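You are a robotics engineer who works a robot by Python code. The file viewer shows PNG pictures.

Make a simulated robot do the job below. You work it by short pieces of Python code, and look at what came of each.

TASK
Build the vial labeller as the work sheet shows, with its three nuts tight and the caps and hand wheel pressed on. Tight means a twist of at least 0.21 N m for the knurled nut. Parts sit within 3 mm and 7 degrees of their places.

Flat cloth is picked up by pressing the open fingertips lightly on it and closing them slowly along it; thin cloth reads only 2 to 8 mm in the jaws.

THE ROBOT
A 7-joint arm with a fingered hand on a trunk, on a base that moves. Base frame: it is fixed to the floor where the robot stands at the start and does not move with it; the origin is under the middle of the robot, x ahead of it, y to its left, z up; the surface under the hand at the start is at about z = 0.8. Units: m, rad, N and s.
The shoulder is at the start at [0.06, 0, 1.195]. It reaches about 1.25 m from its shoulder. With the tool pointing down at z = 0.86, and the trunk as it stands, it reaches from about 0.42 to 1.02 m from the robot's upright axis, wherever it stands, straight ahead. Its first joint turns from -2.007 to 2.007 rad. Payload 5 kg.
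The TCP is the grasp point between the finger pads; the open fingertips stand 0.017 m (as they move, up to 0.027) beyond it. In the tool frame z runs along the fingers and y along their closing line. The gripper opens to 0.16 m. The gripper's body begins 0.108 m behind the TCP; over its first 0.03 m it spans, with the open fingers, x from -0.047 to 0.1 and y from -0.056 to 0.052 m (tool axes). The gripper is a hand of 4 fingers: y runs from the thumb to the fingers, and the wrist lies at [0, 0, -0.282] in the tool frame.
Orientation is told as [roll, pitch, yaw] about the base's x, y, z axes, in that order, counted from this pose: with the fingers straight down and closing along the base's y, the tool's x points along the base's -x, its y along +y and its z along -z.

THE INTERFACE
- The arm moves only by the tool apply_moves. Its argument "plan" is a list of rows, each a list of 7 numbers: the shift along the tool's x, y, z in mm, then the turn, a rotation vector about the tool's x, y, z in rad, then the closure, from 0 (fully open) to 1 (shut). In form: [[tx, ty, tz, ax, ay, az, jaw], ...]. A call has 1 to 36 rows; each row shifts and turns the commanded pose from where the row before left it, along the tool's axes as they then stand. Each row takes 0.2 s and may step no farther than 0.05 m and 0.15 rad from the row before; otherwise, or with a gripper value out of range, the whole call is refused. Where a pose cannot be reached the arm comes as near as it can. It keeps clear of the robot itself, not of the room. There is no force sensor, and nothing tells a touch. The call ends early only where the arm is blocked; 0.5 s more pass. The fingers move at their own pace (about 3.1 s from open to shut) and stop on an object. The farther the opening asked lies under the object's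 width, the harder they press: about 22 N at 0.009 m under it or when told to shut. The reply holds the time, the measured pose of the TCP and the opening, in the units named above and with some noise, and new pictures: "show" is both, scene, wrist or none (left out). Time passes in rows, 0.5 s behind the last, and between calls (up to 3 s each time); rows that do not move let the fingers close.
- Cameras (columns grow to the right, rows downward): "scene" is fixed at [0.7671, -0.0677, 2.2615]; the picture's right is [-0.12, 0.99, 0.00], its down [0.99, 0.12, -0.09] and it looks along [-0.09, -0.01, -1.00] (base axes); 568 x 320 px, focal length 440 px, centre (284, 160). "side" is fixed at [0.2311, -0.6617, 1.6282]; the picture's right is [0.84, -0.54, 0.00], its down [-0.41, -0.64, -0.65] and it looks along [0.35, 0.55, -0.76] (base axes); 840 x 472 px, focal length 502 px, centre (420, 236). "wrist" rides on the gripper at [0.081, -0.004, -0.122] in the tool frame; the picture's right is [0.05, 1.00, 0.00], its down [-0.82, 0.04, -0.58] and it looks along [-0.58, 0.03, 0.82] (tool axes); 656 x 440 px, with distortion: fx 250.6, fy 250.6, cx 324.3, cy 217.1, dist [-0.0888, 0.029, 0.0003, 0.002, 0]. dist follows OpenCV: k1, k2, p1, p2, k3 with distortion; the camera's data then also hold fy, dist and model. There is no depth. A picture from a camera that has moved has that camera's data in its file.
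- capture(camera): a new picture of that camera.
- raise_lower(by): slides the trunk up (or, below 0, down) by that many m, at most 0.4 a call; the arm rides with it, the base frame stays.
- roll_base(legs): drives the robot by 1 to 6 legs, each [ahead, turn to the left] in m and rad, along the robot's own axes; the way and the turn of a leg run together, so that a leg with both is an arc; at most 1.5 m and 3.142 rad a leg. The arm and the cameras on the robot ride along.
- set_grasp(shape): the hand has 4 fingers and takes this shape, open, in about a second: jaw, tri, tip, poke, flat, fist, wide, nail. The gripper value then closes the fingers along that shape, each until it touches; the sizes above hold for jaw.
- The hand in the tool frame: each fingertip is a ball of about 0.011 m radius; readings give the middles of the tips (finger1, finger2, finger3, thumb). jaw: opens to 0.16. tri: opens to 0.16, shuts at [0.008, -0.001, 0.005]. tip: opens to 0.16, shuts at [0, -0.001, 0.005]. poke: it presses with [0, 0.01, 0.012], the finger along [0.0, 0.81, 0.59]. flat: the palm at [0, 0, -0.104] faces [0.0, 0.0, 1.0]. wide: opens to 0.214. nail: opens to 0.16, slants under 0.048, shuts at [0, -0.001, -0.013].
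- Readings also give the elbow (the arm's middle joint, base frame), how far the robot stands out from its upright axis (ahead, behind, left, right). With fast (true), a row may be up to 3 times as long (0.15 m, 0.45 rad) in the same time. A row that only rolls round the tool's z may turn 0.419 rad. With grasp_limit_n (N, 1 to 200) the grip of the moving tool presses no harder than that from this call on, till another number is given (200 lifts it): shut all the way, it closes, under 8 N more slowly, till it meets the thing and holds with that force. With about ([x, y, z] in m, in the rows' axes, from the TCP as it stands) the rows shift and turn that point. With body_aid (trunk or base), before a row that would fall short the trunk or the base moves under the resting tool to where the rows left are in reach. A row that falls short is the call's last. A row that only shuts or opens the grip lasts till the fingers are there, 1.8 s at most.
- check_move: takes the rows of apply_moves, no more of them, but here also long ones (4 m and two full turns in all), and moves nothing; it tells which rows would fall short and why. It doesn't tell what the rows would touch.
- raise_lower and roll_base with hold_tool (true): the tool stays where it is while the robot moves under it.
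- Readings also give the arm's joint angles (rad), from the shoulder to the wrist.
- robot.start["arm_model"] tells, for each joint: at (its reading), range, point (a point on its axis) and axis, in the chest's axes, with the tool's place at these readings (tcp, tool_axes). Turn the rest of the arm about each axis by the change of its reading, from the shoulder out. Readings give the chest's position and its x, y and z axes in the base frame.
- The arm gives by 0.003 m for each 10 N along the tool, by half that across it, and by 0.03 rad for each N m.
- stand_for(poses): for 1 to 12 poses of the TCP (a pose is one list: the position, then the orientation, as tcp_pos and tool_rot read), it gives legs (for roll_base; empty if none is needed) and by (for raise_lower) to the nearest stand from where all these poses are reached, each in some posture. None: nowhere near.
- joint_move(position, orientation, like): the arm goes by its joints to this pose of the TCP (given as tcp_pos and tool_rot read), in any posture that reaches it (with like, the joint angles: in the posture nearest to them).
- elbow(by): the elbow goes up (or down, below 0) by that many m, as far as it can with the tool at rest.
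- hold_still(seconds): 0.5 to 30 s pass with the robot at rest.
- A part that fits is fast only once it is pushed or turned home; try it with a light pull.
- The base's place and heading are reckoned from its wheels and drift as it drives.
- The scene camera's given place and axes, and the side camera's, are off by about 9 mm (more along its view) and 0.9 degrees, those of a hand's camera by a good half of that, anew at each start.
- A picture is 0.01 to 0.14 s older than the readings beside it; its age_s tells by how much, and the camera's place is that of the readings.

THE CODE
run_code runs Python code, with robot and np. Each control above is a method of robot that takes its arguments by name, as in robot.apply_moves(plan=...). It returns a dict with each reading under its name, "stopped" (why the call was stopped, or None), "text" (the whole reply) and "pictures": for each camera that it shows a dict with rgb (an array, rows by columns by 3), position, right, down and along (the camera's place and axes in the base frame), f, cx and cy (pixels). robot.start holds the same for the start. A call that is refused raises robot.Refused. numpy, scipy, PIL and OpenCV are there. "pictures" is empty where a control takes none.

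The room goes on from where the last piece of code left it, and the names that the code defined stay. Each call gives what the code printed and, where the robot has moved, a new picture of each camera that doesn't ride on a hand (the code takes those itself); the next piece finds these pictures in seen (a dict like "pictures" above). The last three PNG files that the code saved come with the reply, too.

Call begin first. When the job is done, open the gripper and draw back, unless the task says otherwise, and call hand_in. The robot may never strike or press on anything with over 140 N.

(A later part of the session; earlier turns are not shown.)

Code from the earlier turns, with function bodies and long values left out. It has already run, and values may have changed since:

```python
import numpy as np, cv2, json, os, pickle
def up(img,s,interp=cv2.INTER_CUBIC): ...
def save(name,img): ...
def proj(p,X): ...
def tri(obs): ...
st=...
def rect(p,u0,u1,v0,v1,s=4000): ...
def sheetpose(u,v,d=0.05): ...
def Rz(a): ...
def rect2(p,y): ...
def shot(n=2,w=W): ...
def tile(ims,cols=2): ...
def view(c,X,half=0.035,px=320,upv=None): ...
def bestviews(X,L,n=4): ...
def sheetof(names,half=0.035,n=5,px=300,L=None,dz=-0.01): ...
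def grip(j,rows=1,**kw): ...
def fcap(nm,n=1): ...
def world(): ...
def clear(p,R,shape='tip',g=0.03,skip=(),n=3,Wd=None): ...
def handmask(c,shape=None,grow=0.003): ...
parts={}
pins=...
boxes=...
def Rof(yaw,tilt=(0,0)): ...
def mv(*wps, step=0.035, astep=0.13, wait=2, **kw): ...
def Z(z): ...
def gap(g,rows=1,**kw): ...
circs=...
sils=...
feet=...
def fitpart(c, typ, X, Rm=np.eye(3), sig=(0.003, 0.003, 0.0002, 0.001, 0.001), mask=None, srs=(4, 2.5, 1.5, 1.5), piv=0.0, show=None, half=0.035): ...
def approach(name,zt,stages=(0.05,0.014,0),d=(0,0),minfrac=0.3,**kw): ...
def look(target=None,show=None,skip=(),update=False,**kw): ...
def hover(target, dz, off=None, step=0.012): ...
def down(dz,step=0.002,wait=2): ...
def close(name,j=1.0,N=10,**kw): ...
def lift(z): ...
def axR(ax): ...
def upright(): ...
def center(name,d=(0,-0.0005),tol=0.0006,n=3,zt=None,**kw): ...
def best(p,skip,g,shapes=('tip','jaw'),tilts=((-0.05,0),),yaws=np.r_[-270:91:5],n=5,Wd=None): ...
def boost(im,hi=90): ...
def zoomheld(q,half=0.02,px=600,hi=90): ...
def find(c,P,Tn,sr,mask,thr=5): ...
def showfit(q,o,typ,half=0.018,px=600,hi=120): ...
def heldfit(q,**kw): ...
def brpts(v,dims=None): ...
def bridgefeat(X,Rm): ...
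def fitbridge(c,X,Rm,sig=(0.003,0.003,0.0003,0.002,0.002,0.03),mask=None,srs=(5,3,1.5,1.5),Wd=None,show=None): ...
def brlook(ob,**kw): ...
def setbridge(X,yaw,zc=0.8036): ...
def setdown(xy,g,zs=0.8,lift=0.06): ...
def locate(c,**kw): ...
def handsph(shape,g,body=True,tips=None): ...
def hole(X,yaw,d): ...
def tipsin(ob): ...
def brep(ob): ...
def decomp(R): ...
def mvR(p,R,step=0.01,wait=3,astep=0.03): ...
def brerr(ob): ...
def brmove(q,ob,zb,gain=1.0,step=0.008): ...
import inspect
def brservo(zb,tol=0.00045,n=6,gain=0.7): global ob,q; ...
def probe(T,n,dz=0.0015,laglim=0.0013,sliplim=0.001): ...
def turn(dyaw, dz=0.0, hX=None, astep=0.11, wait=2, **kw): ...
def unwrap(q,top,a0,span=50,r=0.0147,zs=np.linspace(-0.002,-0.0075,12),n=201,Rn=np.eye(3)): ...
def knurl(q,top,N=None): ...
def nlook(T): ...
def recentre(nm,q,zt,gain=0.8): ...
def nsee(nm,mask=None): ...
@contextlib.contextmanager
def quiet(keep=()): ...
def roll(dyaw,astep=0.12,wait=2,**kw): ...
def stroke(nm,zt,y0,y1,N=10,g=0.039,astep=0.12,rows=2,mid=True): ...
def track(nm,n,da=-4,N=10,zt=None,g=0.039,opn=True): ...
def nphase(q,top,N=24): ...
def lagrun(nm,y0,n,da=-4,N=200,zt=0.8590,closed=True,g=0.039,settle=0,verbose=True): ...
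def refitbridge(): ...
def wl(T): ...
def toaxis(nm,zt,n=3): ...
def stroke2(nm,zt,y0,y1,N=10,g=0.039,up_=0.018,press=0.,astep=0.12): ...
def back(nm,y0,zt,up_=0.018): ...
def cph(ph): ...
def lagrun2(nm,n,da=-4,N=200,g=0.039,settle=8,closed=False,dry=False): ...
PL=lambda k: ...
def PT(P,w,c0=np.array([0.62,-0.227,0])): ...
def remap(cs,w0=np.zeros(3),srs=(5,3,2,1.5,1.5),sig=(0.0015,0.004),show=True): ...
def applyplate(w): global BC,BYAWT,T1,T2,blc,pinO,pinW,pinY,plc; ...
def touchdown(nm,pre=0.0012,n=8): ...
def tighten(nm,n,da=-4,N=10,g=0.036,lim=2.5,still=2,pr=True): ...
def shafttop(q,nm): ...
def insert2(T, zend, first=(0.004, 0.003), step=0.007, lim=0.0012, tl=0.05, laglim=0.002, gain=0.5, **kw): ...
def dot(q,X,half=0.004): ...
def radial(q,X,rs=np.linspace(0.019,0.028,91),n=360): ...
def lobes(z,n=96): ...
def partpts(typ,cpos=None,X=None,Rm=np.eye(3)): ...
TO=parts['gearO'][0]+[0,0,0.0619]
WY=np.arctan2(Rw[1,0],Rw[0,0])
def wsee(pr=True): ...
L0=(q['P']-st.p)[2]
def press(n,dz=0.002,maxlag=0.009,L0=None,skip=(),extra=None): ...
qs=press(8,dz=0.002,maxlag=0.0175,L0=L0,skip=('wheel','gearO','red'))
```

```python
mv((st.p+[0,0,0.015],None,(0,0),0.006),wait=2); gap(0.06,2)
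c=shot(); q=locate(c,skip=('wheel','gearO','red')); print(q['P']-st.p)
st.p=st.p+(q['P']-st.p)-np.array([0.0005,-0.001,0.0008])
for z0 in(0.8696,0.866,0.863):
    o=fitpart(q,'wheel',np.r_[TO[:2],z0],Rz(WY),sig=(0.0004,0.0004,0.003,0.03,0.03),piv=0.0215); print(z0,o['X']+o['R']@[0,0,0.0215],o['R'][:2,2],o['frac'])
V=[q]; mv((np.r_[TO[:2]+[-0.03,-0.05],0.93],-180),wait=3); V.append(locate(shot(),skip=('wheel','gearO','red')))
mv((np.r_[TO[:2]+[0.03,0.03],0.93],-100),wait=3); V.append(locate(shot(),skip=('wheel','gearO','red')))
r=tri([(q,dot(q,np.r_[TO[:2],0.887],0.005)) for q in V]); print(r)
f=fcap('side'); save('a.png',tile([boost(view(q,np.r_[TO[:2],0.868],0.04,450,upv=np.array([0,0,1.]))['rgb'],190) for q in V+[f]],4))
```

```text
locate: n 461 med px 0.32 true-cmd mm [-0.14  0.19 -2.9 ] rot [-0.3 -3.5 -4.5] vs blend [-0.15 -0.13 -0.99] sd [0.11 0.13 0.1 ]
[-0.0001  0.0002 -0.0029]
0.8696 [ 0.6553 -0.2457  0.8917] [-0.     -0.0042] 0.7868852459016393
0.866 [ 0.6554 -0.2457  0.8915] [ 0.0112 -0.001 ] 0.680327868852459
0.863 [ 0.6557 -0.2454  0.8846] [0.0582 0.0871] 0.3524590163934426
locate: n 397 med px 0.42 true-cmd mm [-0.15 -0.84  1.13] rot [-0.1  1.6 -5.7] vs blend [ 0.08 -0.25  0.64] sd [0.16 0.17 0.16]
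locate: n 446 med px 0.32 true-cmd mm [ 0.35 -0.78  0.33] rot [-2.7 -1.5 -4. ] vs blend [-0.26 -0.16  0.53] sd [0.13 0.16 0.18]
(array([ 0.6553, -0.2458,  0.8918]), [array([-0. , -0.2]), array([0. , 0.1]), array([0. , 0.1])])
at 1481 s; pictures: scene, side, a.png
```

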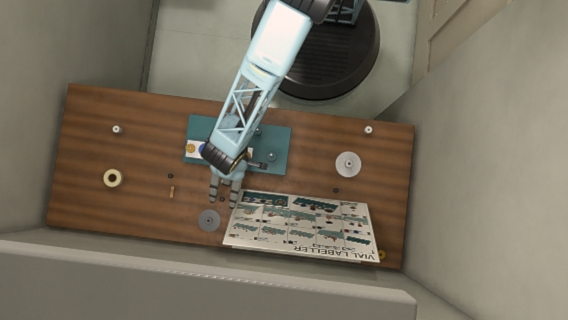

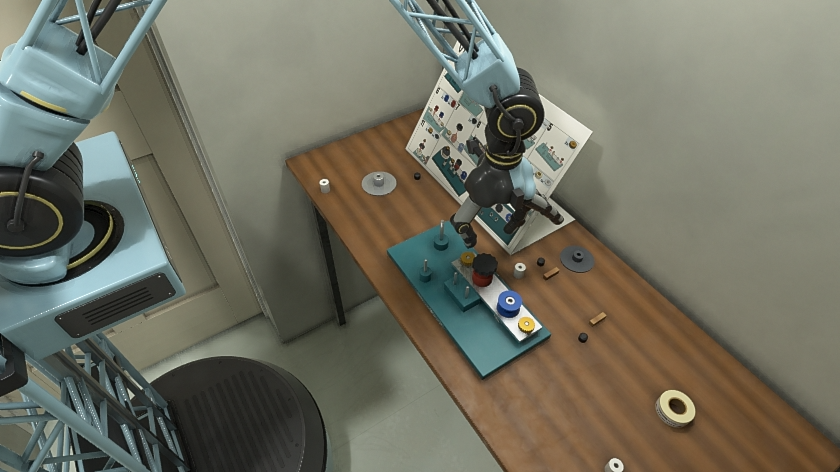

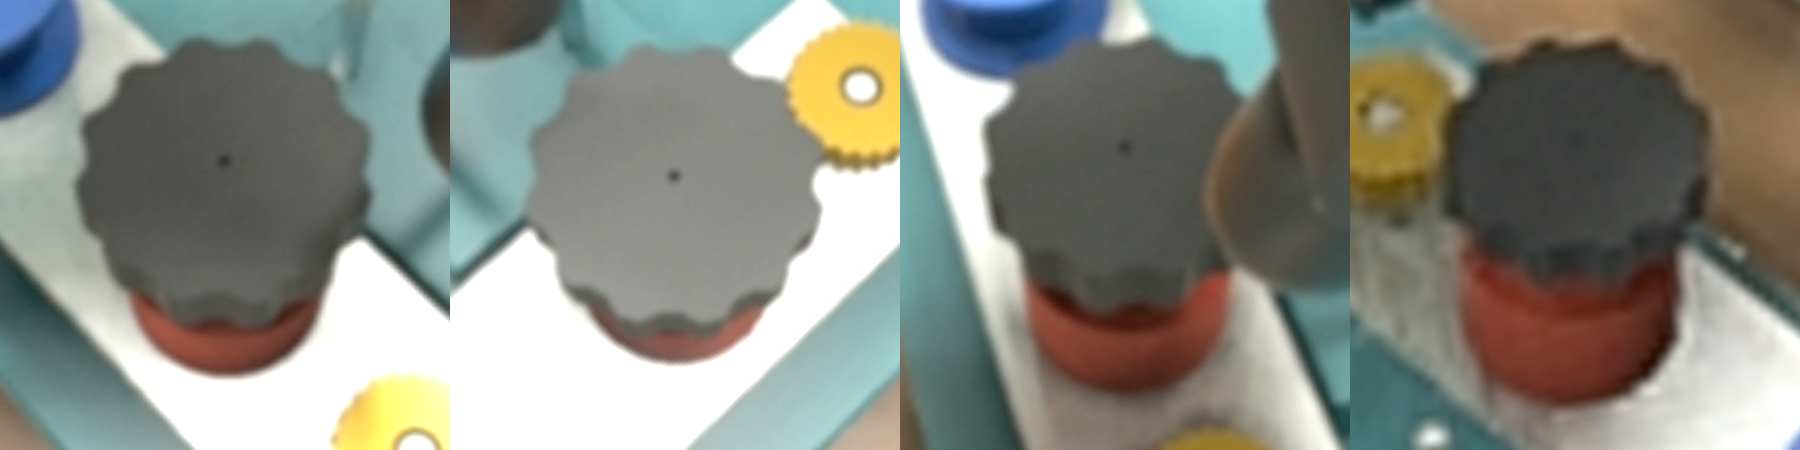

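```python
parts['wheel']=(np.r_[TO[:2],0.8702],'wheel')
c=shot(); q=locate(c,skip=('wheel','gearO','red'))
best_=max(((fitpart(q,'wheel',parts['wheel'][0],Rz(WY+np.radians(a)),sig=(0.0003,0.0003,0.0003,0.003,0.003),srs=(1.5,1.5))['frac'],a) for a in range(-14,16,2))); print(best_,np.degrees(WY))
WY+=np.radians(best_[1]); yw=-0.7+np.degrees(WY); yw=yw+30*np.round((-136-yw)/30); print(yw,clear(np.r_[TO[:2],0.892],Rof(np.radians(yw),(-0.035,0)),'tip',0.058,('wheel','gearO'),3))
gap(0.058,1); mv((np.r_[TO[:2],0.925],yw,(-0.035,0)),wait=3); q,o=wsee()
for i in range(3):
    e=np.r_[TO[:2],0]-(q['P']+q['R']@[0,-0.0005,0.005]); e[2]=0.8917-q['P'][2]
    if np.abs(e).max()<0.0007: break
    mv((st.p+e*[0.8,0.8,1],None,None,0.007),wait=3); q,o=wsee()
grip(1.0,4,grasp_limit_n=12); q,o=wsee(); print(st.r['finger_gap']); ims=[o['img']]; L0=(q['P']-st.p)[2]
for i in range(5):
    down(-0.0015,0.0015,wait=2); q,o=wsee(); ims.append(o['img'])
    if (q['P']-st.p)[2]-L0<-0.0018: break
save('a.png',tile(ims,3))
```

```text
locate: n 441 med px 0.31 true-cmd mm [ 0.38 -0.78  0.33] rot [-2.7 -1.5 -3.8] vs blend [-0.23 -0.16  0.53] sd [0.14 0.16 0.18]
(0.628099173553719, 0) -15.070542164980843
-135.77054216498084 [(13.7, 'pinB'), (18.3, 'red.0'), (22.5, 'blue.0')]
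wheel top 0.8917 [-0.12 -0.1 ] axis [ 0.003 -0.012] frac 0.79 | tcp z 0.9256 lag 0.61 lat [-0.6 -0.8] [-0.3, 40.4, 6.0] [0.1, -41.6, 4.6]
wheel top 0.8919 [ 0.   -0.07] axis [ 0.001 -0.015] frac 0.74 | tcp z 0.8920 lag 0.90 lat [ 0.5 -1.1] [-0.3, 40.4, 6.0] [0.1, -41.6, 4.6]
wheel top 0.8919 [-0.06  0.09] axis [-0.003 -0.014] frac 0.75 | tcp z 0.8919 lag 1.15 lat [ 0.1 -0.3] [-0.3, 40.4, 6.0] [0.1, -41.6, 4.6]
wheel top 0.8919 [-0.05  0.02] axis [ 0.001 -0.018] frac 0.79 | tcp z 0.8907 lag 0.17 lat [ 0.1 -0.7] [-0.3, 40.4, 6.0] [0.1, -41.6, 4.6]
wheel top 0.8924 [ 0.25 -0.21] axis [-0.005 -0.021] frac 0.60 | tcp z 0.8905 lag -0.06 lat [ 0.1 -0.7] [0.3, 29.7, 6.1] [0.1, -33.2, 4.0]
0.0401
wheel top 0.8941 [ 0.41 -0.2 ] axis [-0.008 -0.015] frac 0.59 | tcp z 0.8922 lag 0.18 lat [ 0.4 -0.7] [0.3, 29.7, 6.1] [0.1, -33.2, 4.0]
wheel top 0.8944 [ 0.38 -0.02] axis [-0.001 -0.014] frac 0.55 | tcp z 0.8930 lag -0.52 lat [ 0.4 -0.7] [0.0, 28.4, 6.2] [0.1, -33.2, 4.0]
wheel top 0.8946 [ 0.45 -0.07] axis [-0.    -0.022] frac 0.58 | tcp z 0.8937 lag -1.35 lat [ 0.6 -0.7] [0.0, 28.4, 6.2] [0.1, -33.2, 4.0]
wheel top 0.8993 [0.56 0.11] axis [-0.006 -0.013] frac 0.55 | tcp z 0.8980 lag 1.43 lat [ 0.8 -0.6] [0.0, 28.4, 6.2] [0.1, -33.2, 4.0]
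wheel top 0.8994 [0.44 0.29] axis [ 0.007 -0.016] frac 0.58 | tcp z 0.8983 lag 0.24 lat [ 0.6 -0.2] [0.0, 28.4, 6.2] [0.1, -33.2, 4.0]
at 1493 s; pictures: scene, side, a.png
```

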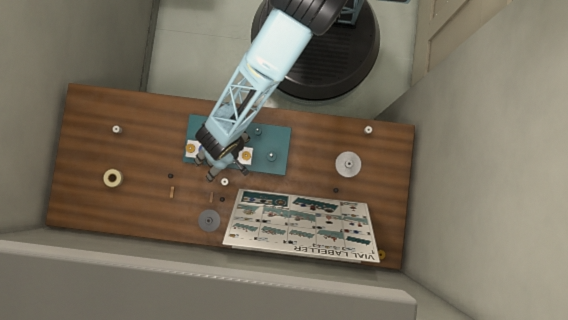

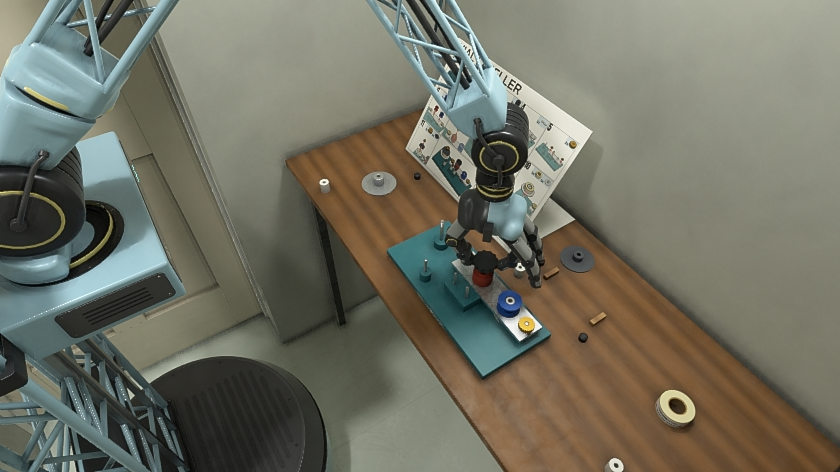

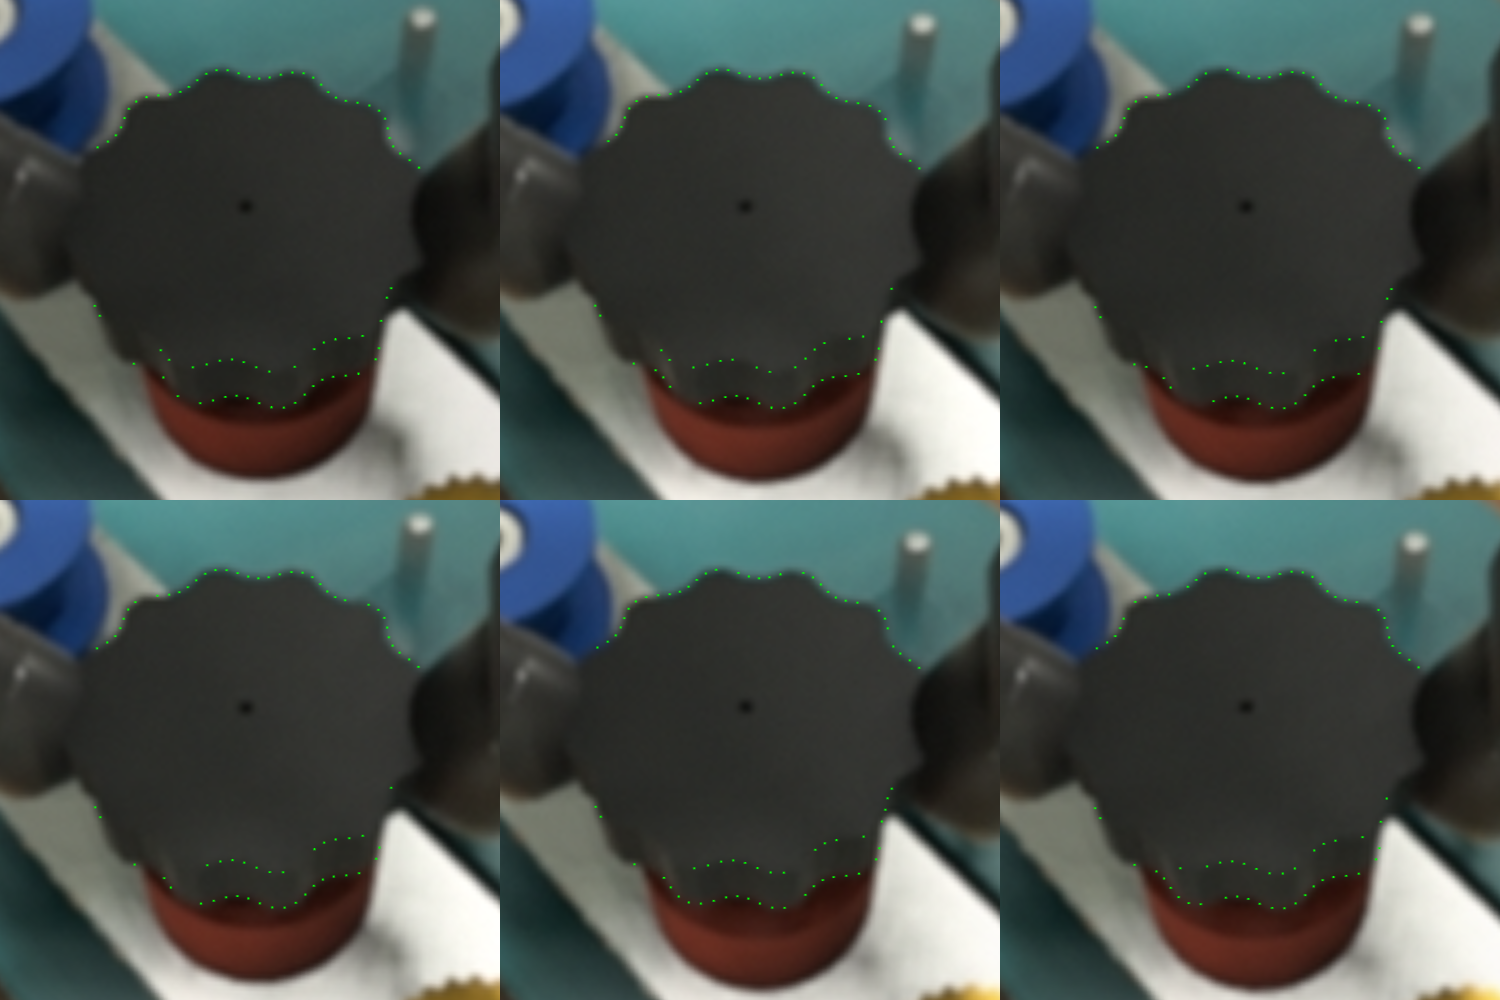

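```python
rows=[]
for i in range(16):
    down(0.0008,0.0015,wait=2)
    with quiet(): q,o=wsee()
    top=o['X']+o['R']@[0,0,0.0215]; lag=((q['P']-st.p)[2]-L0)*1e3; print('top %.4f tcp %.4f lag %.2f'%(top[2],q['P'][2],lag),np.round(o['R'][:2,2],3),st.r['finger_gap'])
    if lag>3.2: break
```

```text
top 0.8994 tcp 0.8982 lag 1.05 [ 0.006 -0.014] 0.0387
top 0.8980 tcp 0.8969 lag 0.47 [ 0.006 -0.013] 0.0387
top 0.8976 tcp 0.8958 lag 0.17 [-0.003 -0.02 ] 0.0387
top 0.8973 tcp 0.8956 lag 0.85 [-0.003 -0.02 ] 0.0387
top 0.8959 tcp 0.8942 lag 0.26 [-0.004 -0.019] 0.0387
top 0.8959 tcp 0.8944 lag 1.24 [-0.003 -0.017] 0.0387
top 0.8947 tcp 0.8932 lag 0.83 [-0.002 -0.019] 0.0387
top 0.8932 tcp 0.8917 lag 0.16 [-0.    -0.015] 0.0387
top 0.8934 tcp 0.8920 lag 1.17 [ 0.    -0.018] 0.0387
top 0.8922 tcp 0.8907 lag 0.75 [-0.001 -0.019] 0.0387
top 0.8917 tcp 0.8900 lag 0.81 [-0.002 -0.018] 0.0387
top 0.8917 tcp 0.8898 lag 1.38 [-0.    -0.016] 0.0388
top 0.8916 tcp 0.8897 lag 2.13 [ 0.004 -0.015] 0.0388
top 0.8919 tcp 0.8896 lag 2.78 [ 0.003 -0.016] 0.0391
top 0.8919 tcp 0.8892 lag 3.24 [-0.001 -0.019] 0.039
at 1504 s; pictures: scene, side
```

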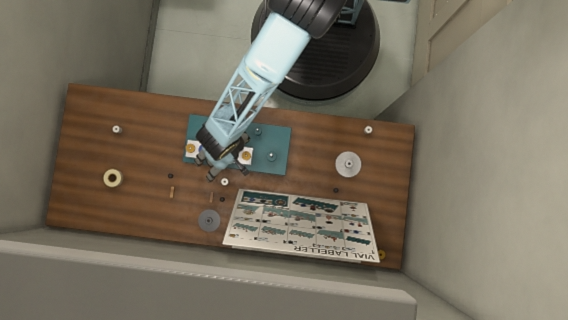

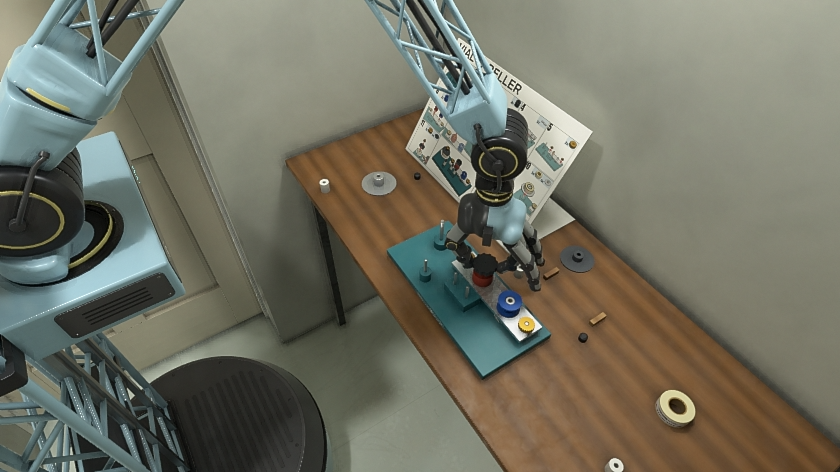

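```python
def wlog(dz):
    down(dz,0.0015,wait=2)
    with quiet(): q,o=wsee()
    top=o['X']+o['R']@[0,0,0.0215]; lag=((q['P']-st.p)[2]-L0)*1e3; print('top %.4f tcp %.4f lag %.2f'%(top[2],q['P'][2],lag),np.round(o['R'][:2,2],3),st.r['finger_gap']); return top[2],lag
wlog(-0.003)
for i in range(8):
    t,lag=wlog(-0.0008)
    if lag<-0.7 or t>0.8958: break
```

```text
top 0.8919 tcp 0.8901 lag 1.09 [ 0.003 -0.018] 0.039
top 0.8919 tcp 0.8901 lag 0.33 [ 0.004 -0.016] 0.039
top 0.8925 tcp 0.8908 lag 0.19 [ 0.    -0.019] 0.0391
top 0.8930 tcp 0.8915 lag 0.13 [ 0.003 -0.016] 0.0391
top 0.8939 tcp 0.8925 lag 0.31 [ 0.001 -0.017] 0.0391
top 0.8944 tcp 0.8929 lag -0.07 [ 0.002 -0.018] 0.0391
top 0.8946 tcp 0.8933 lag -0.44 [ 0.002 -0.022] 0.0389
top 0.8946 tcp 0.8936 lag -1.03 [ 0.003 -0.022] 0.0389
at 1510 s; pictures: scene, side
```

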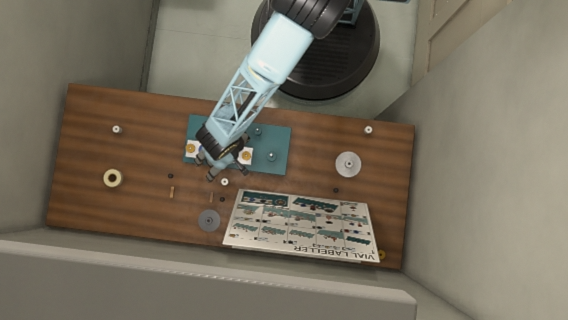

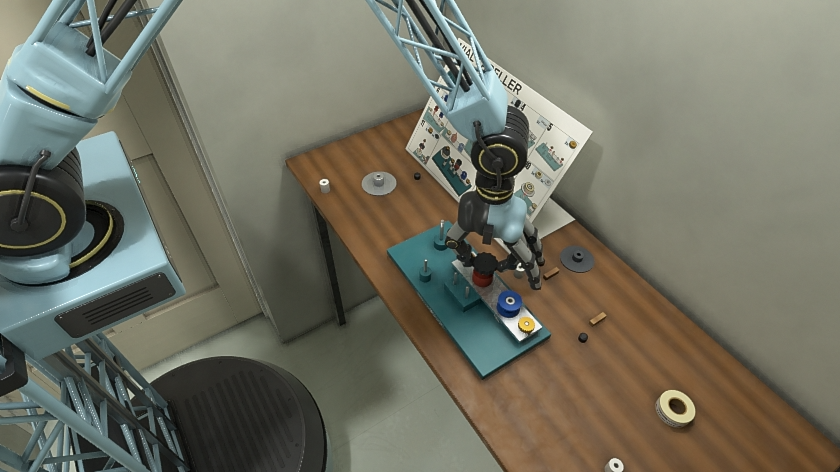

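```python
wlog(0.003); wlog(0.0025); wlog(0.002); wlog(-0.002)
gap(0.058,2); mv((st.p+[0,0,0.012],None,None,0.006),(Z(0.92),None,(-0.03,0),0.01),wait=2); q,o=wsee()
grip(1.0,3,grasp_limit_n=200)
with quiet(): q,o_=wsee()
parts['wheel']=(np.r_[TO[:2],0.8702],'wheel')
e=np.r_[TO[:2],0]-(q['P']+q['R']@[0,-0.003,0.017]); e[2]=0.913-q['P'][2]; mv((st.p+e,None,None,0.005),wait=3)
c=shot(); q=locate(c,skip=('wheel','gearO','red')); L0=(q['P']-st.p)[2]
qs=press(6,dz=0.0025,maxlag=0.0065,L0=L0,skip=('wheel','gearO','red'))
mv((Z(0.93),None,None,0.006),wait=1); gap(0.05,2); q,o=wsee(); save('a.png',o['img'])
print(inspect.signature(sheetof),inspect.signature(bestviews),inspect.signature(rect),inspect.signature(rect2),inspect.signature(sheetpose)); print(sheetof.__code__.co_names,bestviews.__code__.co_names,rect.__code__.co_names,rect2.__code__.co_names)
```

```text
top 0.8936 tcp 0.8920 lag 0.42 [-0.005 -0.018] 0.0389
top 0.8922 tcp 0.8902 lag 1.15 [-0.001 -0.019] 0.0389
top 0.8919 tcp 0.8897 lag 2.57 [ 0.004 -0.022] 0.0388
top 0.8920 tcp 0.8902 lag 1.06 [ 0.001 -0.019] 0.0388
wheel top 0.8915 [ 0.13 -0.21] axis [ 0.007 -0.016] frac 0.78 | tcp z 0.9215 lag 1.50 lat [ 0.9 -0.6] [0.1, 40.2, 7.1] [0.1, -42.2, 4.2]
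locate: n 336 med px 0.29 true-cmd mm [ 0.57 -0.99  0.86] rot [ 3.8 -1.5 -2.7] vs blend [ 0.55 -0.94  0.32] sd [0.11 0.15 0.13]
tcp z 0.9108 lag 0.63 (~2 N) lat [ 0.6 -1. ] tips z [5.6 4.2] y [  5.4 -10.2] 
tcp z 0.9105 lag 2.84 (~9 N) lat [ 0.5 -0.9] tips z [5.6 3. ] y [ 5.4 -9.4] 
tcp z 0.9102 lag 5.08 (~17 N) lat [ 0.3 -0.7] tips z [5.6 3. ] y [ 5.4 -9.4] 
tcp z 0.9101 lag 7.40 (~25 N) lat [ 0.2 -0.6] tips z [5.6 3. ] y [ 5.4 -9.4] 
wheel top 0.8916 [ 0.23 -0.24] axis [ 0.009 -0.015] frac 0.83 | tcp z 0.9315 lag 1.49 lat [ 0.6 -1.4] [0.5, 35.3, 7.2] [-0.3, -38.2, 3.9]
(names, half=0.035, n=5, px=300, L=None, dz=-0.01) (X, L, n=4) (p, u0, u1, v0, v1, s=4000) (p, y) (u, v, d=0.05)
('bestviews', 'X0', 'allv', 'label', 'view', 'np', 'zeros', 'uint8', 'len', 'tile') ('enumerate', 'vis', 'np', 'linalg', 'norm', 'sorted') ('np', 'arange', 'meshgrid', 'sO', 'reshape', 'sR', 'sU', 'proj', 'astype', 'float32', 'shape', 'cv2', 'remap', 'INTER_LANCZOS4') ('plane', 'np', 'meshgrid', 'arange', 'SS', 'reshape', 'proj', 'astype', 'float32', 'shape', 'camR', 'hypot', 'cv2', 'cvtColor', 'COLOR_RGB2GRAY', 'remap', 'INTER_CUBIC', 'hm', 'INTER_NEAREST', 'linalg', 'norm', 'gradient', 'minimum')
at 1527 s; pictures: scene, side, a.png
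```

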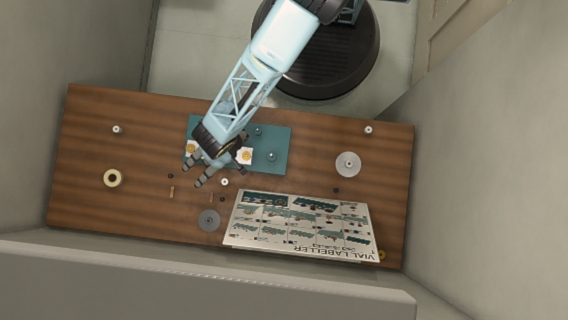

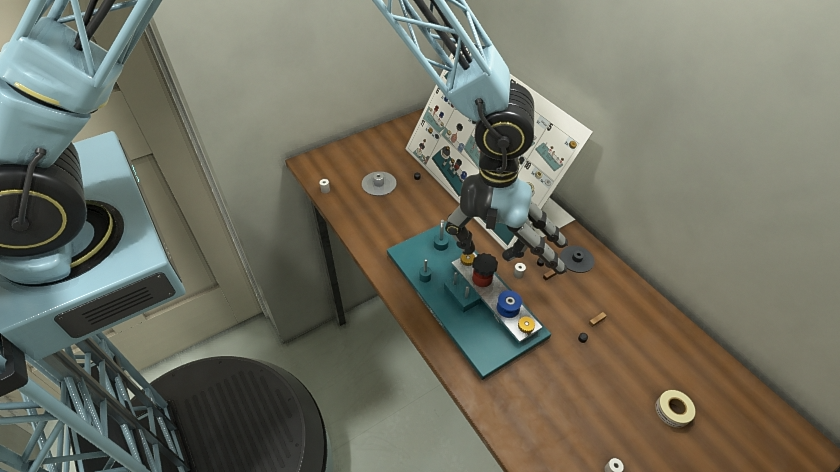

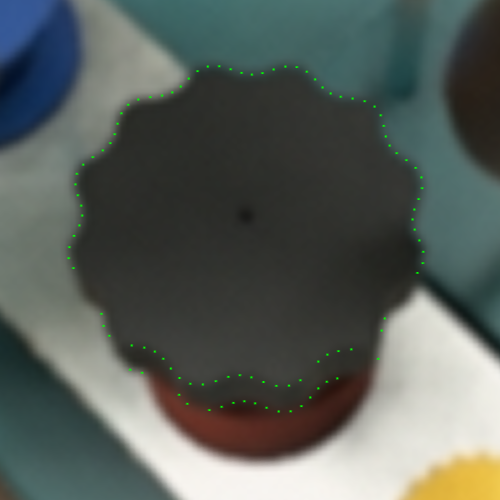

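```python
sb=boxes['sheet']; su=sb[2][:,0]; sn=sb[2][:,2]; s0=sb[0]-0.15*su+0.003*sn
def sheetview(y0,y1,v0,v1,s=6000,rank=0):
    ys=np.arange(y1,y0,-1/s); vs=np.arange(v1,v0,-1/s); Y,Vv=np.meshgrid(ys,vs); P=s0+Vv[...,None]*su+(Y[...,None]-s0[1])*np.array([0,1.,0])
    C4=P[[0,0,-1,-1,len(vs)//2],[0,-1,-1,0,len(ys)//2]]; sc=[]
    for c in st.shots:
        Yc=(C4-c['position'])@np.array([c['right'],c['down'],c['along']]).T
        if (Yc[:,2]<0.03).any() or (np.hypot(Yc[:,0],Yc[:,1])>1.6*Yc[:,2]).any(): continue
        u=proj(c,C4)
        if (u[:,0]<0).any() or (u[:,0]>655).any() or (u[:,1]<0).any() or (u[:,1]>439).any(): continue
        a=min(np.linalg.norm(u[0]-u[1])/(y1-y0),np.linalg.norm(u[2]-u[3])/(y1-y0),np.linalg.norm(u[1]-u[2])/(v1-v0),np.linalg.norm(u[0]-u[3])/(v1-v0)); sc.append((a,c['id']))
    sc.sort(reverse=True); k=0
    for a,i in sc:
        c=st.shots[i]; uv=proj(c,P.reshape(-1,3)).astype(np.float32).reshape(*P.shape[:2],2)
        if cv2.remap(handmask(c),uv[::8,::8,0].copy(),uv[::8,::8,1].copy(),cv2.INTER_NEAREST).mean()>8: continue
        if k==rank: print(i,round(a)); return cv2.remap(c['rgb'],uv[...,0],uv[...,1],cv2.INTER_LANCZOS4)
        k+=1
    return np.zeros(P.shape[:2]+(3,),np.uint8)
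save('a.png',sheetview(-0.04,0.14,0.0,0.095,7000))
save('b.png',np.hstack([sheetview(y-0.09,y,0.085,0.185,4500) for y in (0.13,0.045,-0.035,-0.12)]))
```

```text
6 1151
3 1248
3 1217
4 1240
4 1227
at 1527 s; pictures: a.png, b.png
```

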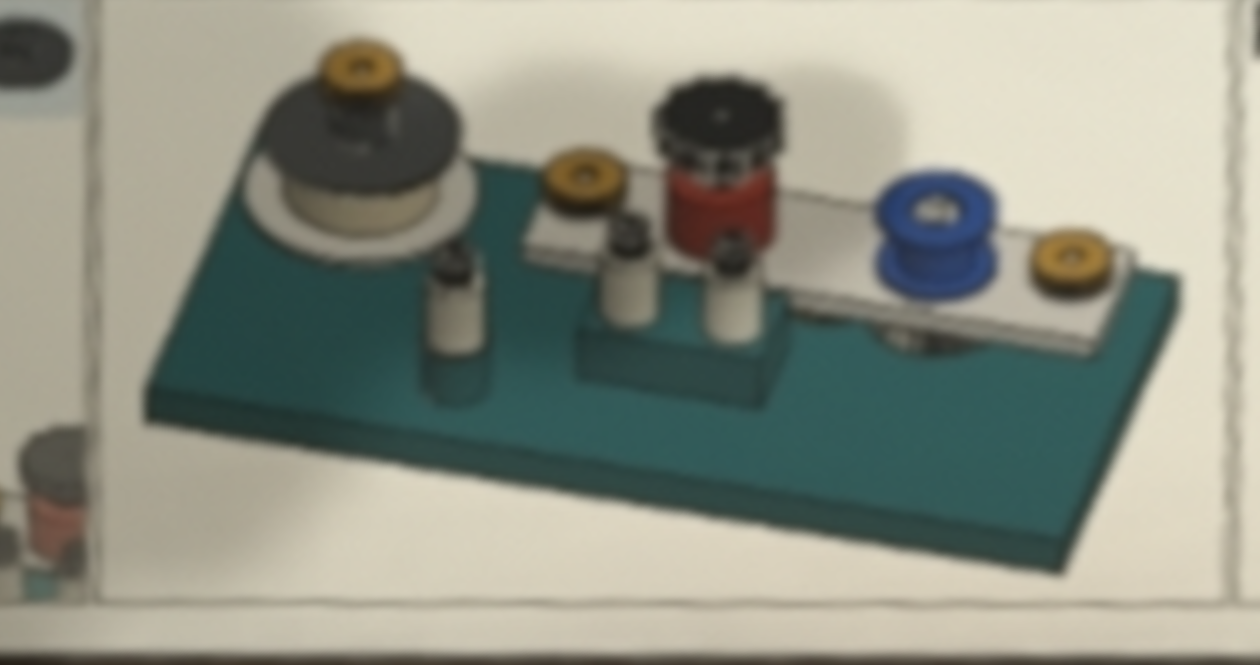

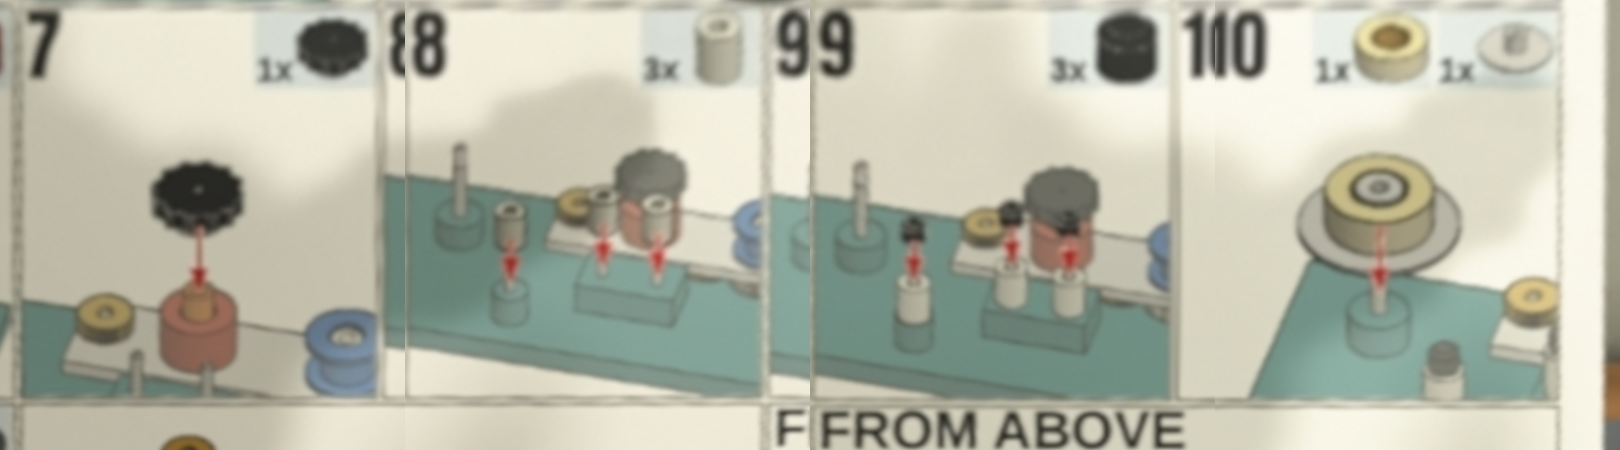

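```python
parts['wheel']=(np.r_[TO[:2],0.8702],'wheel')
def scan(p,skip,g,shape='tip',tilt=(-0.05,0),yaws=range(-270,61,10),Wd=None,thr=2):
    Wd=Wd or world(); r=[(yw,)+tuple(clear(np.array(p),Rof(np.radians(yw),tilt),shape,g,skip,1,Wd)[0]) for yw in yaws]; print('  ',[a for a in r if a[1]>thr] or max(r,key=lambda a:a[1]))
sv=dict(parts)
for order in (('pinC','pinB','pinA'),('pinB','pinC','pinA')):
    parts.clear(); parts.update(sv); print(order)
    for pn in order:
        for z_ in(0.866,0.878): print(pn,z_); scan(np.r_[pins[pn][0][:2],z_],(pn,),0.030)
        parts['r'+pn]=(np.r_[pins[pn][0][:2],0.839],'rol')
print('caps')
for pn in('pinA','pinB','pinC'): parts['c'+pn]=(np.r_[pins[pn][0][:2],0.866],'cap')
for pn in('pinA','pinB','pinC'): print(pn); scan(np.r_[pins[pn][0][:2],0.887],(pn,'c'+pn,'r'+pn),0.024)
parts.clear(); parts.update(sv)
for nm in('rol1','rol2','rol3'): print(nm); scan(np.r_[parts[nm][0][:2],0.827],(nm,),0.034,thr=6)
```

```text
('pinC', 'pinB', 'pinA')
pinC 0.866
   [(50, 8.2, 'pinA'), (60, 3.5, 'wheel.1')]
pinC 0.878
   [(-140, 4.7, 'blue.0'), (50, 10.1, 'pinA'), (60, 4.1, 'wheel.1')]
pinB 0.866
   [(-240, 5.1, 'wheel.1'), (-230, 6.7, 'rpinC.0'), (-60, 5.4, 'wheel.1'), (-50, 5.6, 'rpinC.0')]
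pinB 0.878
   [(-240, 5.5, 'wheel.1'), (-230, 8.6, 'rpinC.0'), (-220, 4.7, 'rpinC.0'), (-60, 7.4, 'wheel.1'), (-50, 7.4, 'rpinC.0')]
pinA 0.866
   [(-270, 14.5, 'ped2'), (-260, 14.5, 'ped2'), (-250, 14.5, 'ped2'), (-240, 14.5, 'ped2'), (-230, 14.5, 'ped2'), (-220, 14.5, 'ped2'), (-210, 14.5, 'ped2'), (-200, 11.9, 'rpinC.0'), (-60, 5.7, 'post'), (-50, 7.1, 'post'), (-20, 6.5, 'post'), (-10, 14.5, 'ped2'), (0, 14.5, 'ped2'), (10, 12.7, 'rpinB.0'), (20, 10.2, 'rpinB.0'), (30, 9.5, 'rpinB.0'), (40, 10.6, 'rpinB.0'), (50, 13.4, 'rpinB.0'), (60, 14.5, 'ped2')]
pinA 0.878
   [(-270, 24.9, 'ped2'), (-260, 24.9, 'ped2'), (-250, 24.9, 'ped2'), (-240, 24.9, 'ped2'), (-230, 24.9, 'ped2'), (-220, 24.9, 'ped2'), (-210, 24.9, 'ped2'), (-200, 15.3, 'rpinC.0'), (-190, 2.7, 'rpinC.0'), (-170, 2.5, 'rpinC.0'), (-90, 9.0, 'post'), (-60, 5.7, 'post'), (-50, 7.1, 'post'), (-20, 7.6, 'post'), (-10, 22.4, 'post'), (0, 20.6, 'rpinB.0'), (10, 17.5, 'rpinB.0'), (20, 15.6, 'rpinB.0'), (30, 15.0, 'rpinB.0'), (40, 15.9, 'rpinB.0'), (50, 18.0, 'rpinB.0'), (60, 21.3, 'rpinB.0')]
('pinB', 'pinC', 'pinA')
pinB 0.866
   [(-240, 5.1, 'wheel.1'), (-230, 9.2, 'nut2.0'), (-220, 9.5, 'pinC'), (-210, 3.7, 'pinC'), (-60, 5.4, 'wheel.1'), (-50, 10.6, 'post')]
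pinB 0.878
   [(-240, 5.5, 'wheel.1'), (-230, 11.7, 'wheel.1'), (-220, 10.1, 'pinC'), (-210, 5.3, 'pinC'), (-60, 7.4, 'wheel.1'), (-50, 10.6, 'post')]
pinC 0.866
   [(50, 7.5, 'rpinB.0'), (60, 3.5, 'wheel.1')]
pinC 0.878
   [(-140, 3.8, 'rpinB.0'), (50, 9.2, 'rpinB.0'), (60, 4.1, 'wheel.1')]
pinA 0.866
   [(-270, 14.5, 'ped2'), (-260, 14.5, 'ped2'), (-250, 14.5, 'ped2'), (-240, 14.5, 'ped2'), (-230, 14.5, 'ped2'), (-220, 14.5, 'ped2'), (-210, 14.5, 'ped2'), (-200, 11.9, 'rpinC.0'), (-60, 5.7, 'post'), (-50, 7.1, 'post'), (-20, 6.5, 'post'), (-10, 14.5, 'ped2'), (0, 14.5, 'ped2'), (10, 12.7, 'rpinB.0'), (20, 10.2, 'rpinB.0'), (30, 9.5, 'rpinB.0'), (40, 10.6, 'rpinB.0'), (50, 13.4, 'rpinB.0'), (60, 14.5, 'ped2')]
pinA 0.878
   [(-270, 24.9, 'ped2'), (-260, 24.9, 'ped2'), (-250, 24.9, 'ped2'), (-240, 24.9, 'ped2'), (-230, 24.9, 'ped2'), (-220, 24.9, 'ped2'), (-210, 24.9, 'ped2'), (-200, 15.3, 'rpinC.0'), (-190, 2.7, 'rpinC.0'), (-170, 2.5, 'rpinC.0'), (-90, 9.0, 'post'), (-60, 5.7, 'post'), (-50, 7.1, 'post'), (-20, 7.6, 'post'), (-10, 22.4, 'post'), (0, 20.6, 'rpinB.0'), (10, 17.5, 'rpinB.0'), (20, 15.6, 'rpinB.0'), (30, 15.0, 'rpinB.0'), (40, 15.9, 'rpinB.0'), (50, 18.0, 'rpinB.0'), (60, 21.3, 'rpinB.0')]
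caps
pinA
   [(-270, 32.5, 'ped2'), (-260, 32.5, 'ped2'), (-250, 32.5, 'ped2'), (-240, 32.5, 'ped2'), (-230, 32.5, 'ped2'), (-220, 32.5, 'ped2'), (-210, 31.9, 'cpinC.0'), (-200, 15.9, 'cpinC.0'), (-90, 11.1, 'post'), (-60, 5.7, 'post'), (-50, 7.1, 'post'), (-20, 9.7, 'post'), (-10, 24.4, 'post'), (0, 23.2, 'cpinB.0'), (10, 20.2, 'cpinB.0'), (20, 18.3, 'cpinB.0'), (30, 17.7, 'cpinB.0'), (40, 18.6, 'cpinB.0'), (50, 20.7, 'cpinB.0'), (60, 23.9, 'cpinB.0')]
pinB
   [(-250, 2.1, 'wheel.1'), (-240, 7.0, 'wheel.1'), (-230, 10.0, 'cpinC.0'), (-220, 6.2, 'cpinC.0'), (-210, 2.5, 'cpinC.0'), (-70, 2.9, 'wheel.1'), (-60, 8.2, 'wheel.1'), (-50, 8.8, 'cpinC.0')]
pinC
   [(-140, 5.3, 'cpinB.0'), (-130, 9.5, 'cpinB.0'), (-120, 6.9, 'wheel.1'), (-30, 2.5, 'cpinB.0'), (50, 6.1, 'cpinA.0'), (60, 5.8, 'wheel.1')]
rol1
   [(-270, 9.5, 'table'), (-260, 9.5, 'table'), (-250, 9.5, 'table'), (-240, 9.5, 'table'), (-230, 9.5, 'table'), (-220, 9.5, 'table'), (-210, 9.5, 'table'), (-200, 9.5, 'table'), (-190, 9.5, 'table'), (-180, 9.5, 'table'), (-170, 9.5, 'table'), (-160, 9.5, 'table'), (-150, 9.5, 'table'), (-140, 8.6, 'reel.1'), (-110, 9.2, 'reel.1'), (-80, 9.5, 'table'), (-70, 9.5, 'table'), (-60, 9.5, 'table'), (-50, 9.5, 'table'), (-40, 9.5, 'table'), (-30, 9.5, 'table'), (-20, 9.5, 'table'), (-10, 9.5, 'table'), (0, 9.5, 'table'), (10, 9.5, 'table'), (20, 9.5, 'table'), (30, 9.5, 'table'), (40, 9.5, 'table'), (50, 9.5, 'table'), (60, 9.5, 'table')]
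rol2
   [(-270, 9.5, 'table'), (-260, 9.5, 'table'), (-250, 9.5, 'table'), (-240, 9.5, 'table'), (-230, 9.5, 'table'), (-220, 9.5, 'table'), (-210, 9.5, 'table'), (-200, 9.5, 'table'), (-190, 9.5, 'table'), (-180, 9.5, 'table'), (-170, 9.5, 'table'), (-160, 9.5, 'table'), (-150, 9.5, 'table'), (-140, 9.5, 'table'), (-130, 9.5, 'table'), (-120, 9.5, 'table'), (-110, 9.5, 'table'), (-100, 9.5, 'table'), (-90, 9.5, 'table'), (-80, 9.5, 'table'), (-70, 9.5, 'table'), (-60, 9.5, 'table'), (-50, 9.5, 'table'), (-40, 9.5, 'table'), (-30, 9.5, 'table'), (-20, 9.5, 'table'), (-10, 9.5, 'table'), (0, 9.5, 'table'), (10, 9.5, 'table'), (20, 9.5, 'table'), (30, 9.5, 'table'), (40, 9.5, 'table'), (50, 9.5, 'table'), (60, 9.5, 'table')]
rol3
   [(-180, 8.4, 'plate'), (-150, 6.7, 'sheet'), (-140, 9.0, 'stick2'), (-130, 9.5, 'table')]
at 1527 s; pictures: none, as the robot has not moved
```

```python
print(circs['rol'],sils.get('rol'),feet.get('rol'))
rp=parts['rol2'][0]; gap(0.036,1)
mv(Z(0.96),(np.r_[0.64,-0.45,0.96],-90,(-0.05,0)),(np.r_[rp[:2],0.93],-50),wait=2); print(st.r['joint angles'],st.r['elbow'])
q,o=approach('rol2',0.8262,stages=(0.055,0.024,0)); q,o=center('rol2',zt=0.826)
```

```text
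[(0.0108, 0.0258), (0.0033, 0.0258)] [(0.0108, 0, 0.026)] [(0.0108, 0)]
[0.864, 0.983, 0.003, 1.185, 0.052, 0.974, -1.588] [0.3459, -0.3315, 1.4369]
locate: n 0 med px nan true-cmd mm [ 0.43 -0.97  0.56] rot [-0.1  2.8 -1.4] vs blend [0. 0. 0.] sd [0.8 0.8 0.8]
rol2 seen at [ 0.6188 -0.6301  0.7999] moved mm [-0.24  0.42] med 0.19 n 89/99 frac 0.90
  part in tool frame mm [ 1.36 -3.53 81.75]
locate: n 0 med px nan true-cmd mm [ 0.48 -1.05  0.82] rot [-0.7  2.7 -1.2] vs blend [0. 0. 0.] sd [0.8 0.8 0.8]
rol2 seen at [ 0.6187 -0.6302  0.7999] moved mm [-0.31  0.36] med 0.20 n 100/110 frac 0.87
  part in tool frame mm [ 0.03 -2.49 50.52]
locate: n 0 med px nan true-cmd mm [ 0.2  -0.75  0.63] rot [-0.4  2.8 -0.9] vs blend [0. 0. 0.] sd [0.8 0.8 0.8]
rol2 seen at [ 0.6184 -0.6299  0.7998] moved mm [-0.66  0.64] med 0.23 n 102/110 frac 0.84
  part in tool frame mm [-0.01 -1.31 26.15]
locate: n 0 med px nan true-cmd mm [ 0.2  -0.75  0.63] rot [-0.4  2.8 -0.9] vs blend [0. 0. 0.] sd [0.8 0.8 0.8]
rol2 seen at [ 0.6184 -0.6299  0.7998] moved mm [-0.02  0.  ] med 0.23 n 100/110 frac 0.82
  part off the pinch (tool mm) [0.04 0.18 0.02] tcp z 0.826
at 1536 s; pictures: scene, side, a.png, b.png
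```

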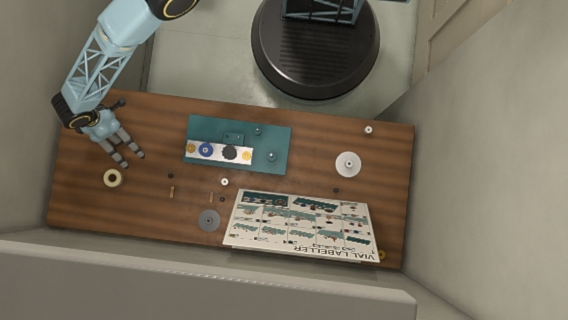

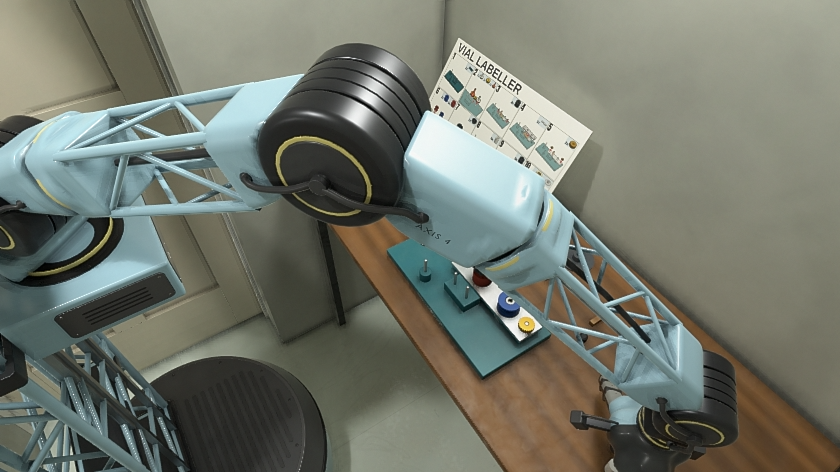

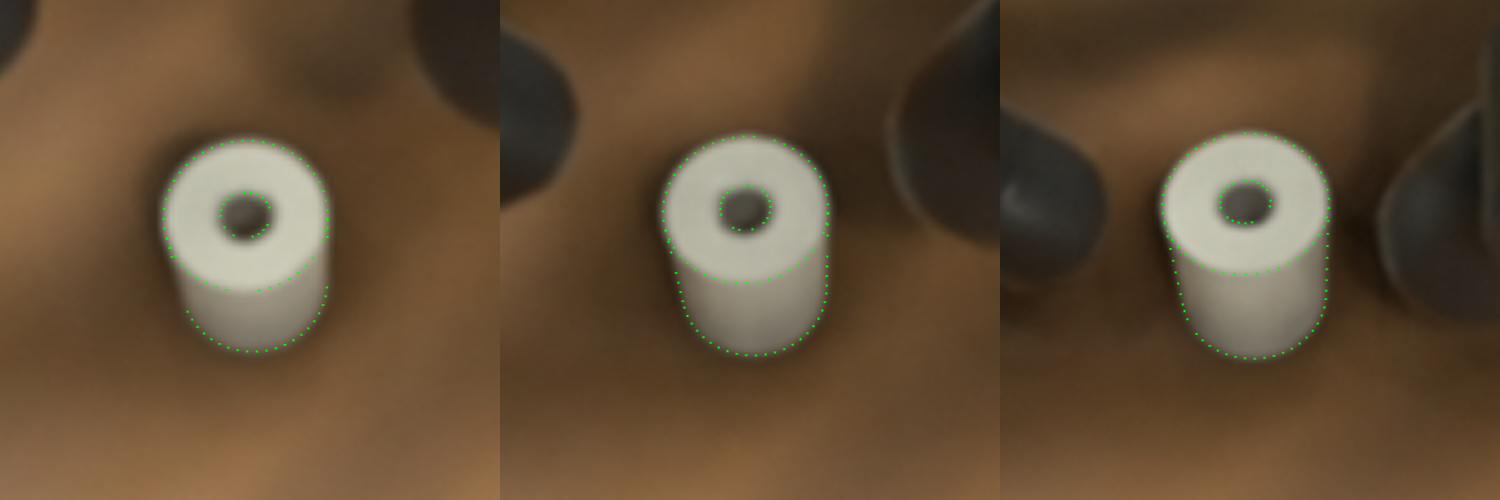

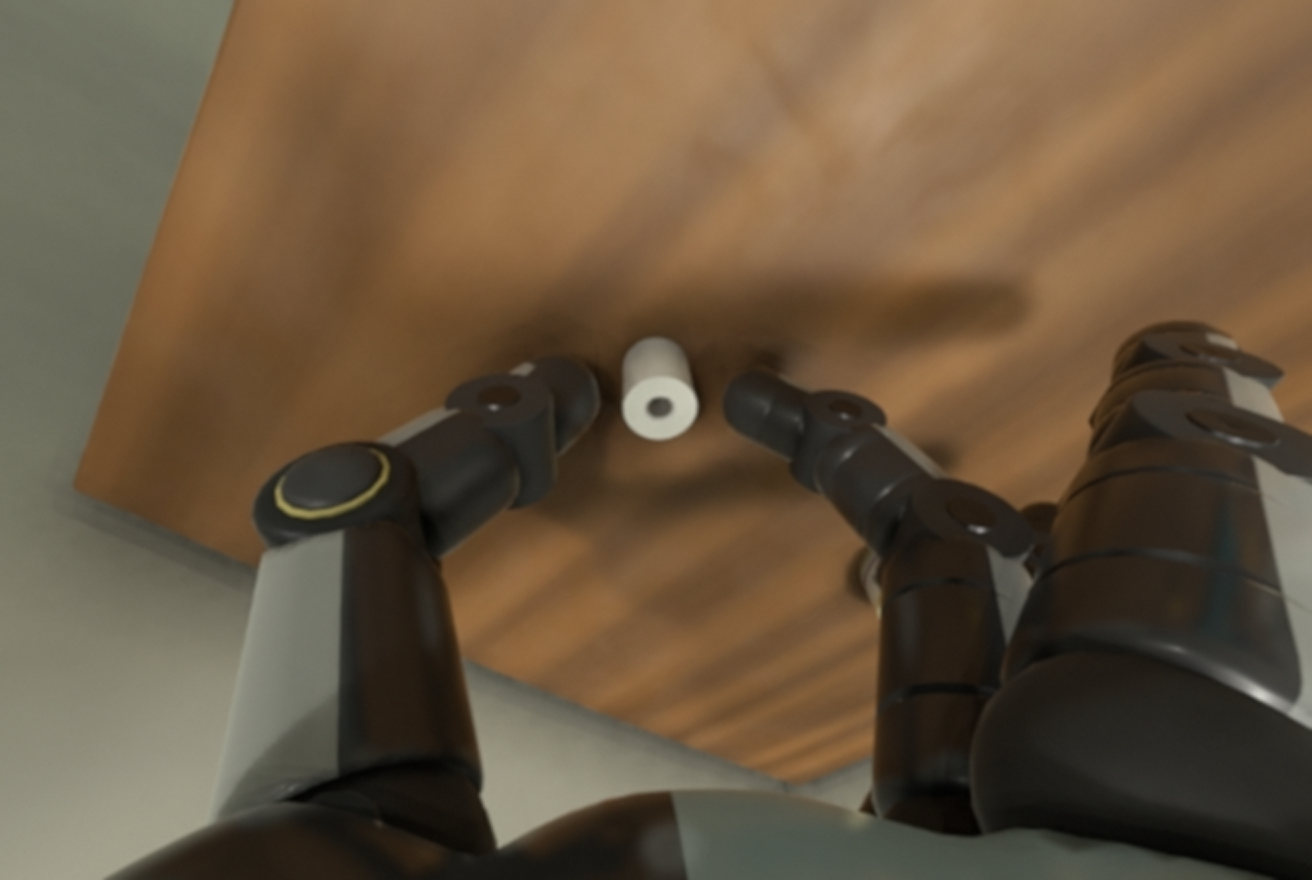

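```python
import warnings; warnings.filterwarnings('ignore')
q,o=close('rol2',1.0,7)
q,o=lift(0.95); st.hX=o['tX']; st.hR=o['tR']; print(upright())
TC=pins['pinC'][0].copy()
mv((np.r_[0.61,-0.42,0.96],-10),(np.r_[TC[:2],0.955],50,upright()),wait=3); print(st.r['joint angles'],st.r['elbow'])
hover(TC,0.025)
def settle(T,n=2,**kw):
    for i in range(n):
        with quiet(('held',)): q,o=look(T,update=True,**kw)
    print('upright',upright(),'tilt now',st.tilt,'world axis',o['R'][:2,2]); return q,o
q,o=settle(TC); save('a.png',o['img']); save('b.png',up(q['rgb'],2))
```

```text
gap 0.0205 [[29.5, 106.5, 0.3], [-0.3, 18.7, 4.7], [-30.1, 104.5, -0.7], [0.4, -22.3, 3.1]]
locate: n 0 med px nan true-cmd mm [ 0.16 -0.76  0.57] rot [-0.4  2.8 -0.9] vs blend [0. 0. 0.] sd [0.8 0.8 0.8]
rol2 seen at [ 0.6187 -0.6302  0.8   ] moved mm [ 0.27 -0.36] med 0.21 n 69/110 frac 0.54
  part in tool [-0.48 -1.29 25.97]
gap 0.0191 [[30.0, 98.3, 4.0], [-0.5, 18.1, 6.3], [-29.6, 95.3, 5.2], [0.4, -21.4, 3.0]]
locate: n 11 med px 0.50 true-cmd mm [-0.29 -1.57  1.12] rot [-0.8  2.2 -1.4] vs blend [-0.12 -0.15 -0.08] sd [0.71 0.63 0.73]
held: bottom in tool mm [-0.46 -1.43 26.28] axis(world) [0.007 0.004] sd [0.17 0.15 0.33 6.92 7.05] med 0.15 frac 0.59
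[-0.0559 -0.0007]
[0.787, 0.632, 0.412, 1.923, -0.34, 0.712, -2.611] [0.3009, -0.2178, 1.5746]
held: bottom in tool mm [-0.58 -1.48 26.49] axis(world) [ 0.004 -0.005] sd [0.15 0.2  0.35 7.86 7.59] med 0.27 frac 0.48
held: bottom in tool mm [-0.68 -1.5  26.64] axis(world) [ 0.004 -0.005] sd [0.15 0.2  0.35 7.76 7.47] med 0.20 frac 0.48
upright [-0.0481 -0.0042] tilt now [-0.0559 -0.0007] world axis [ 0.0044 -0.0053]
at 1545 s; pictures: scene, side, a.png, b.png
```

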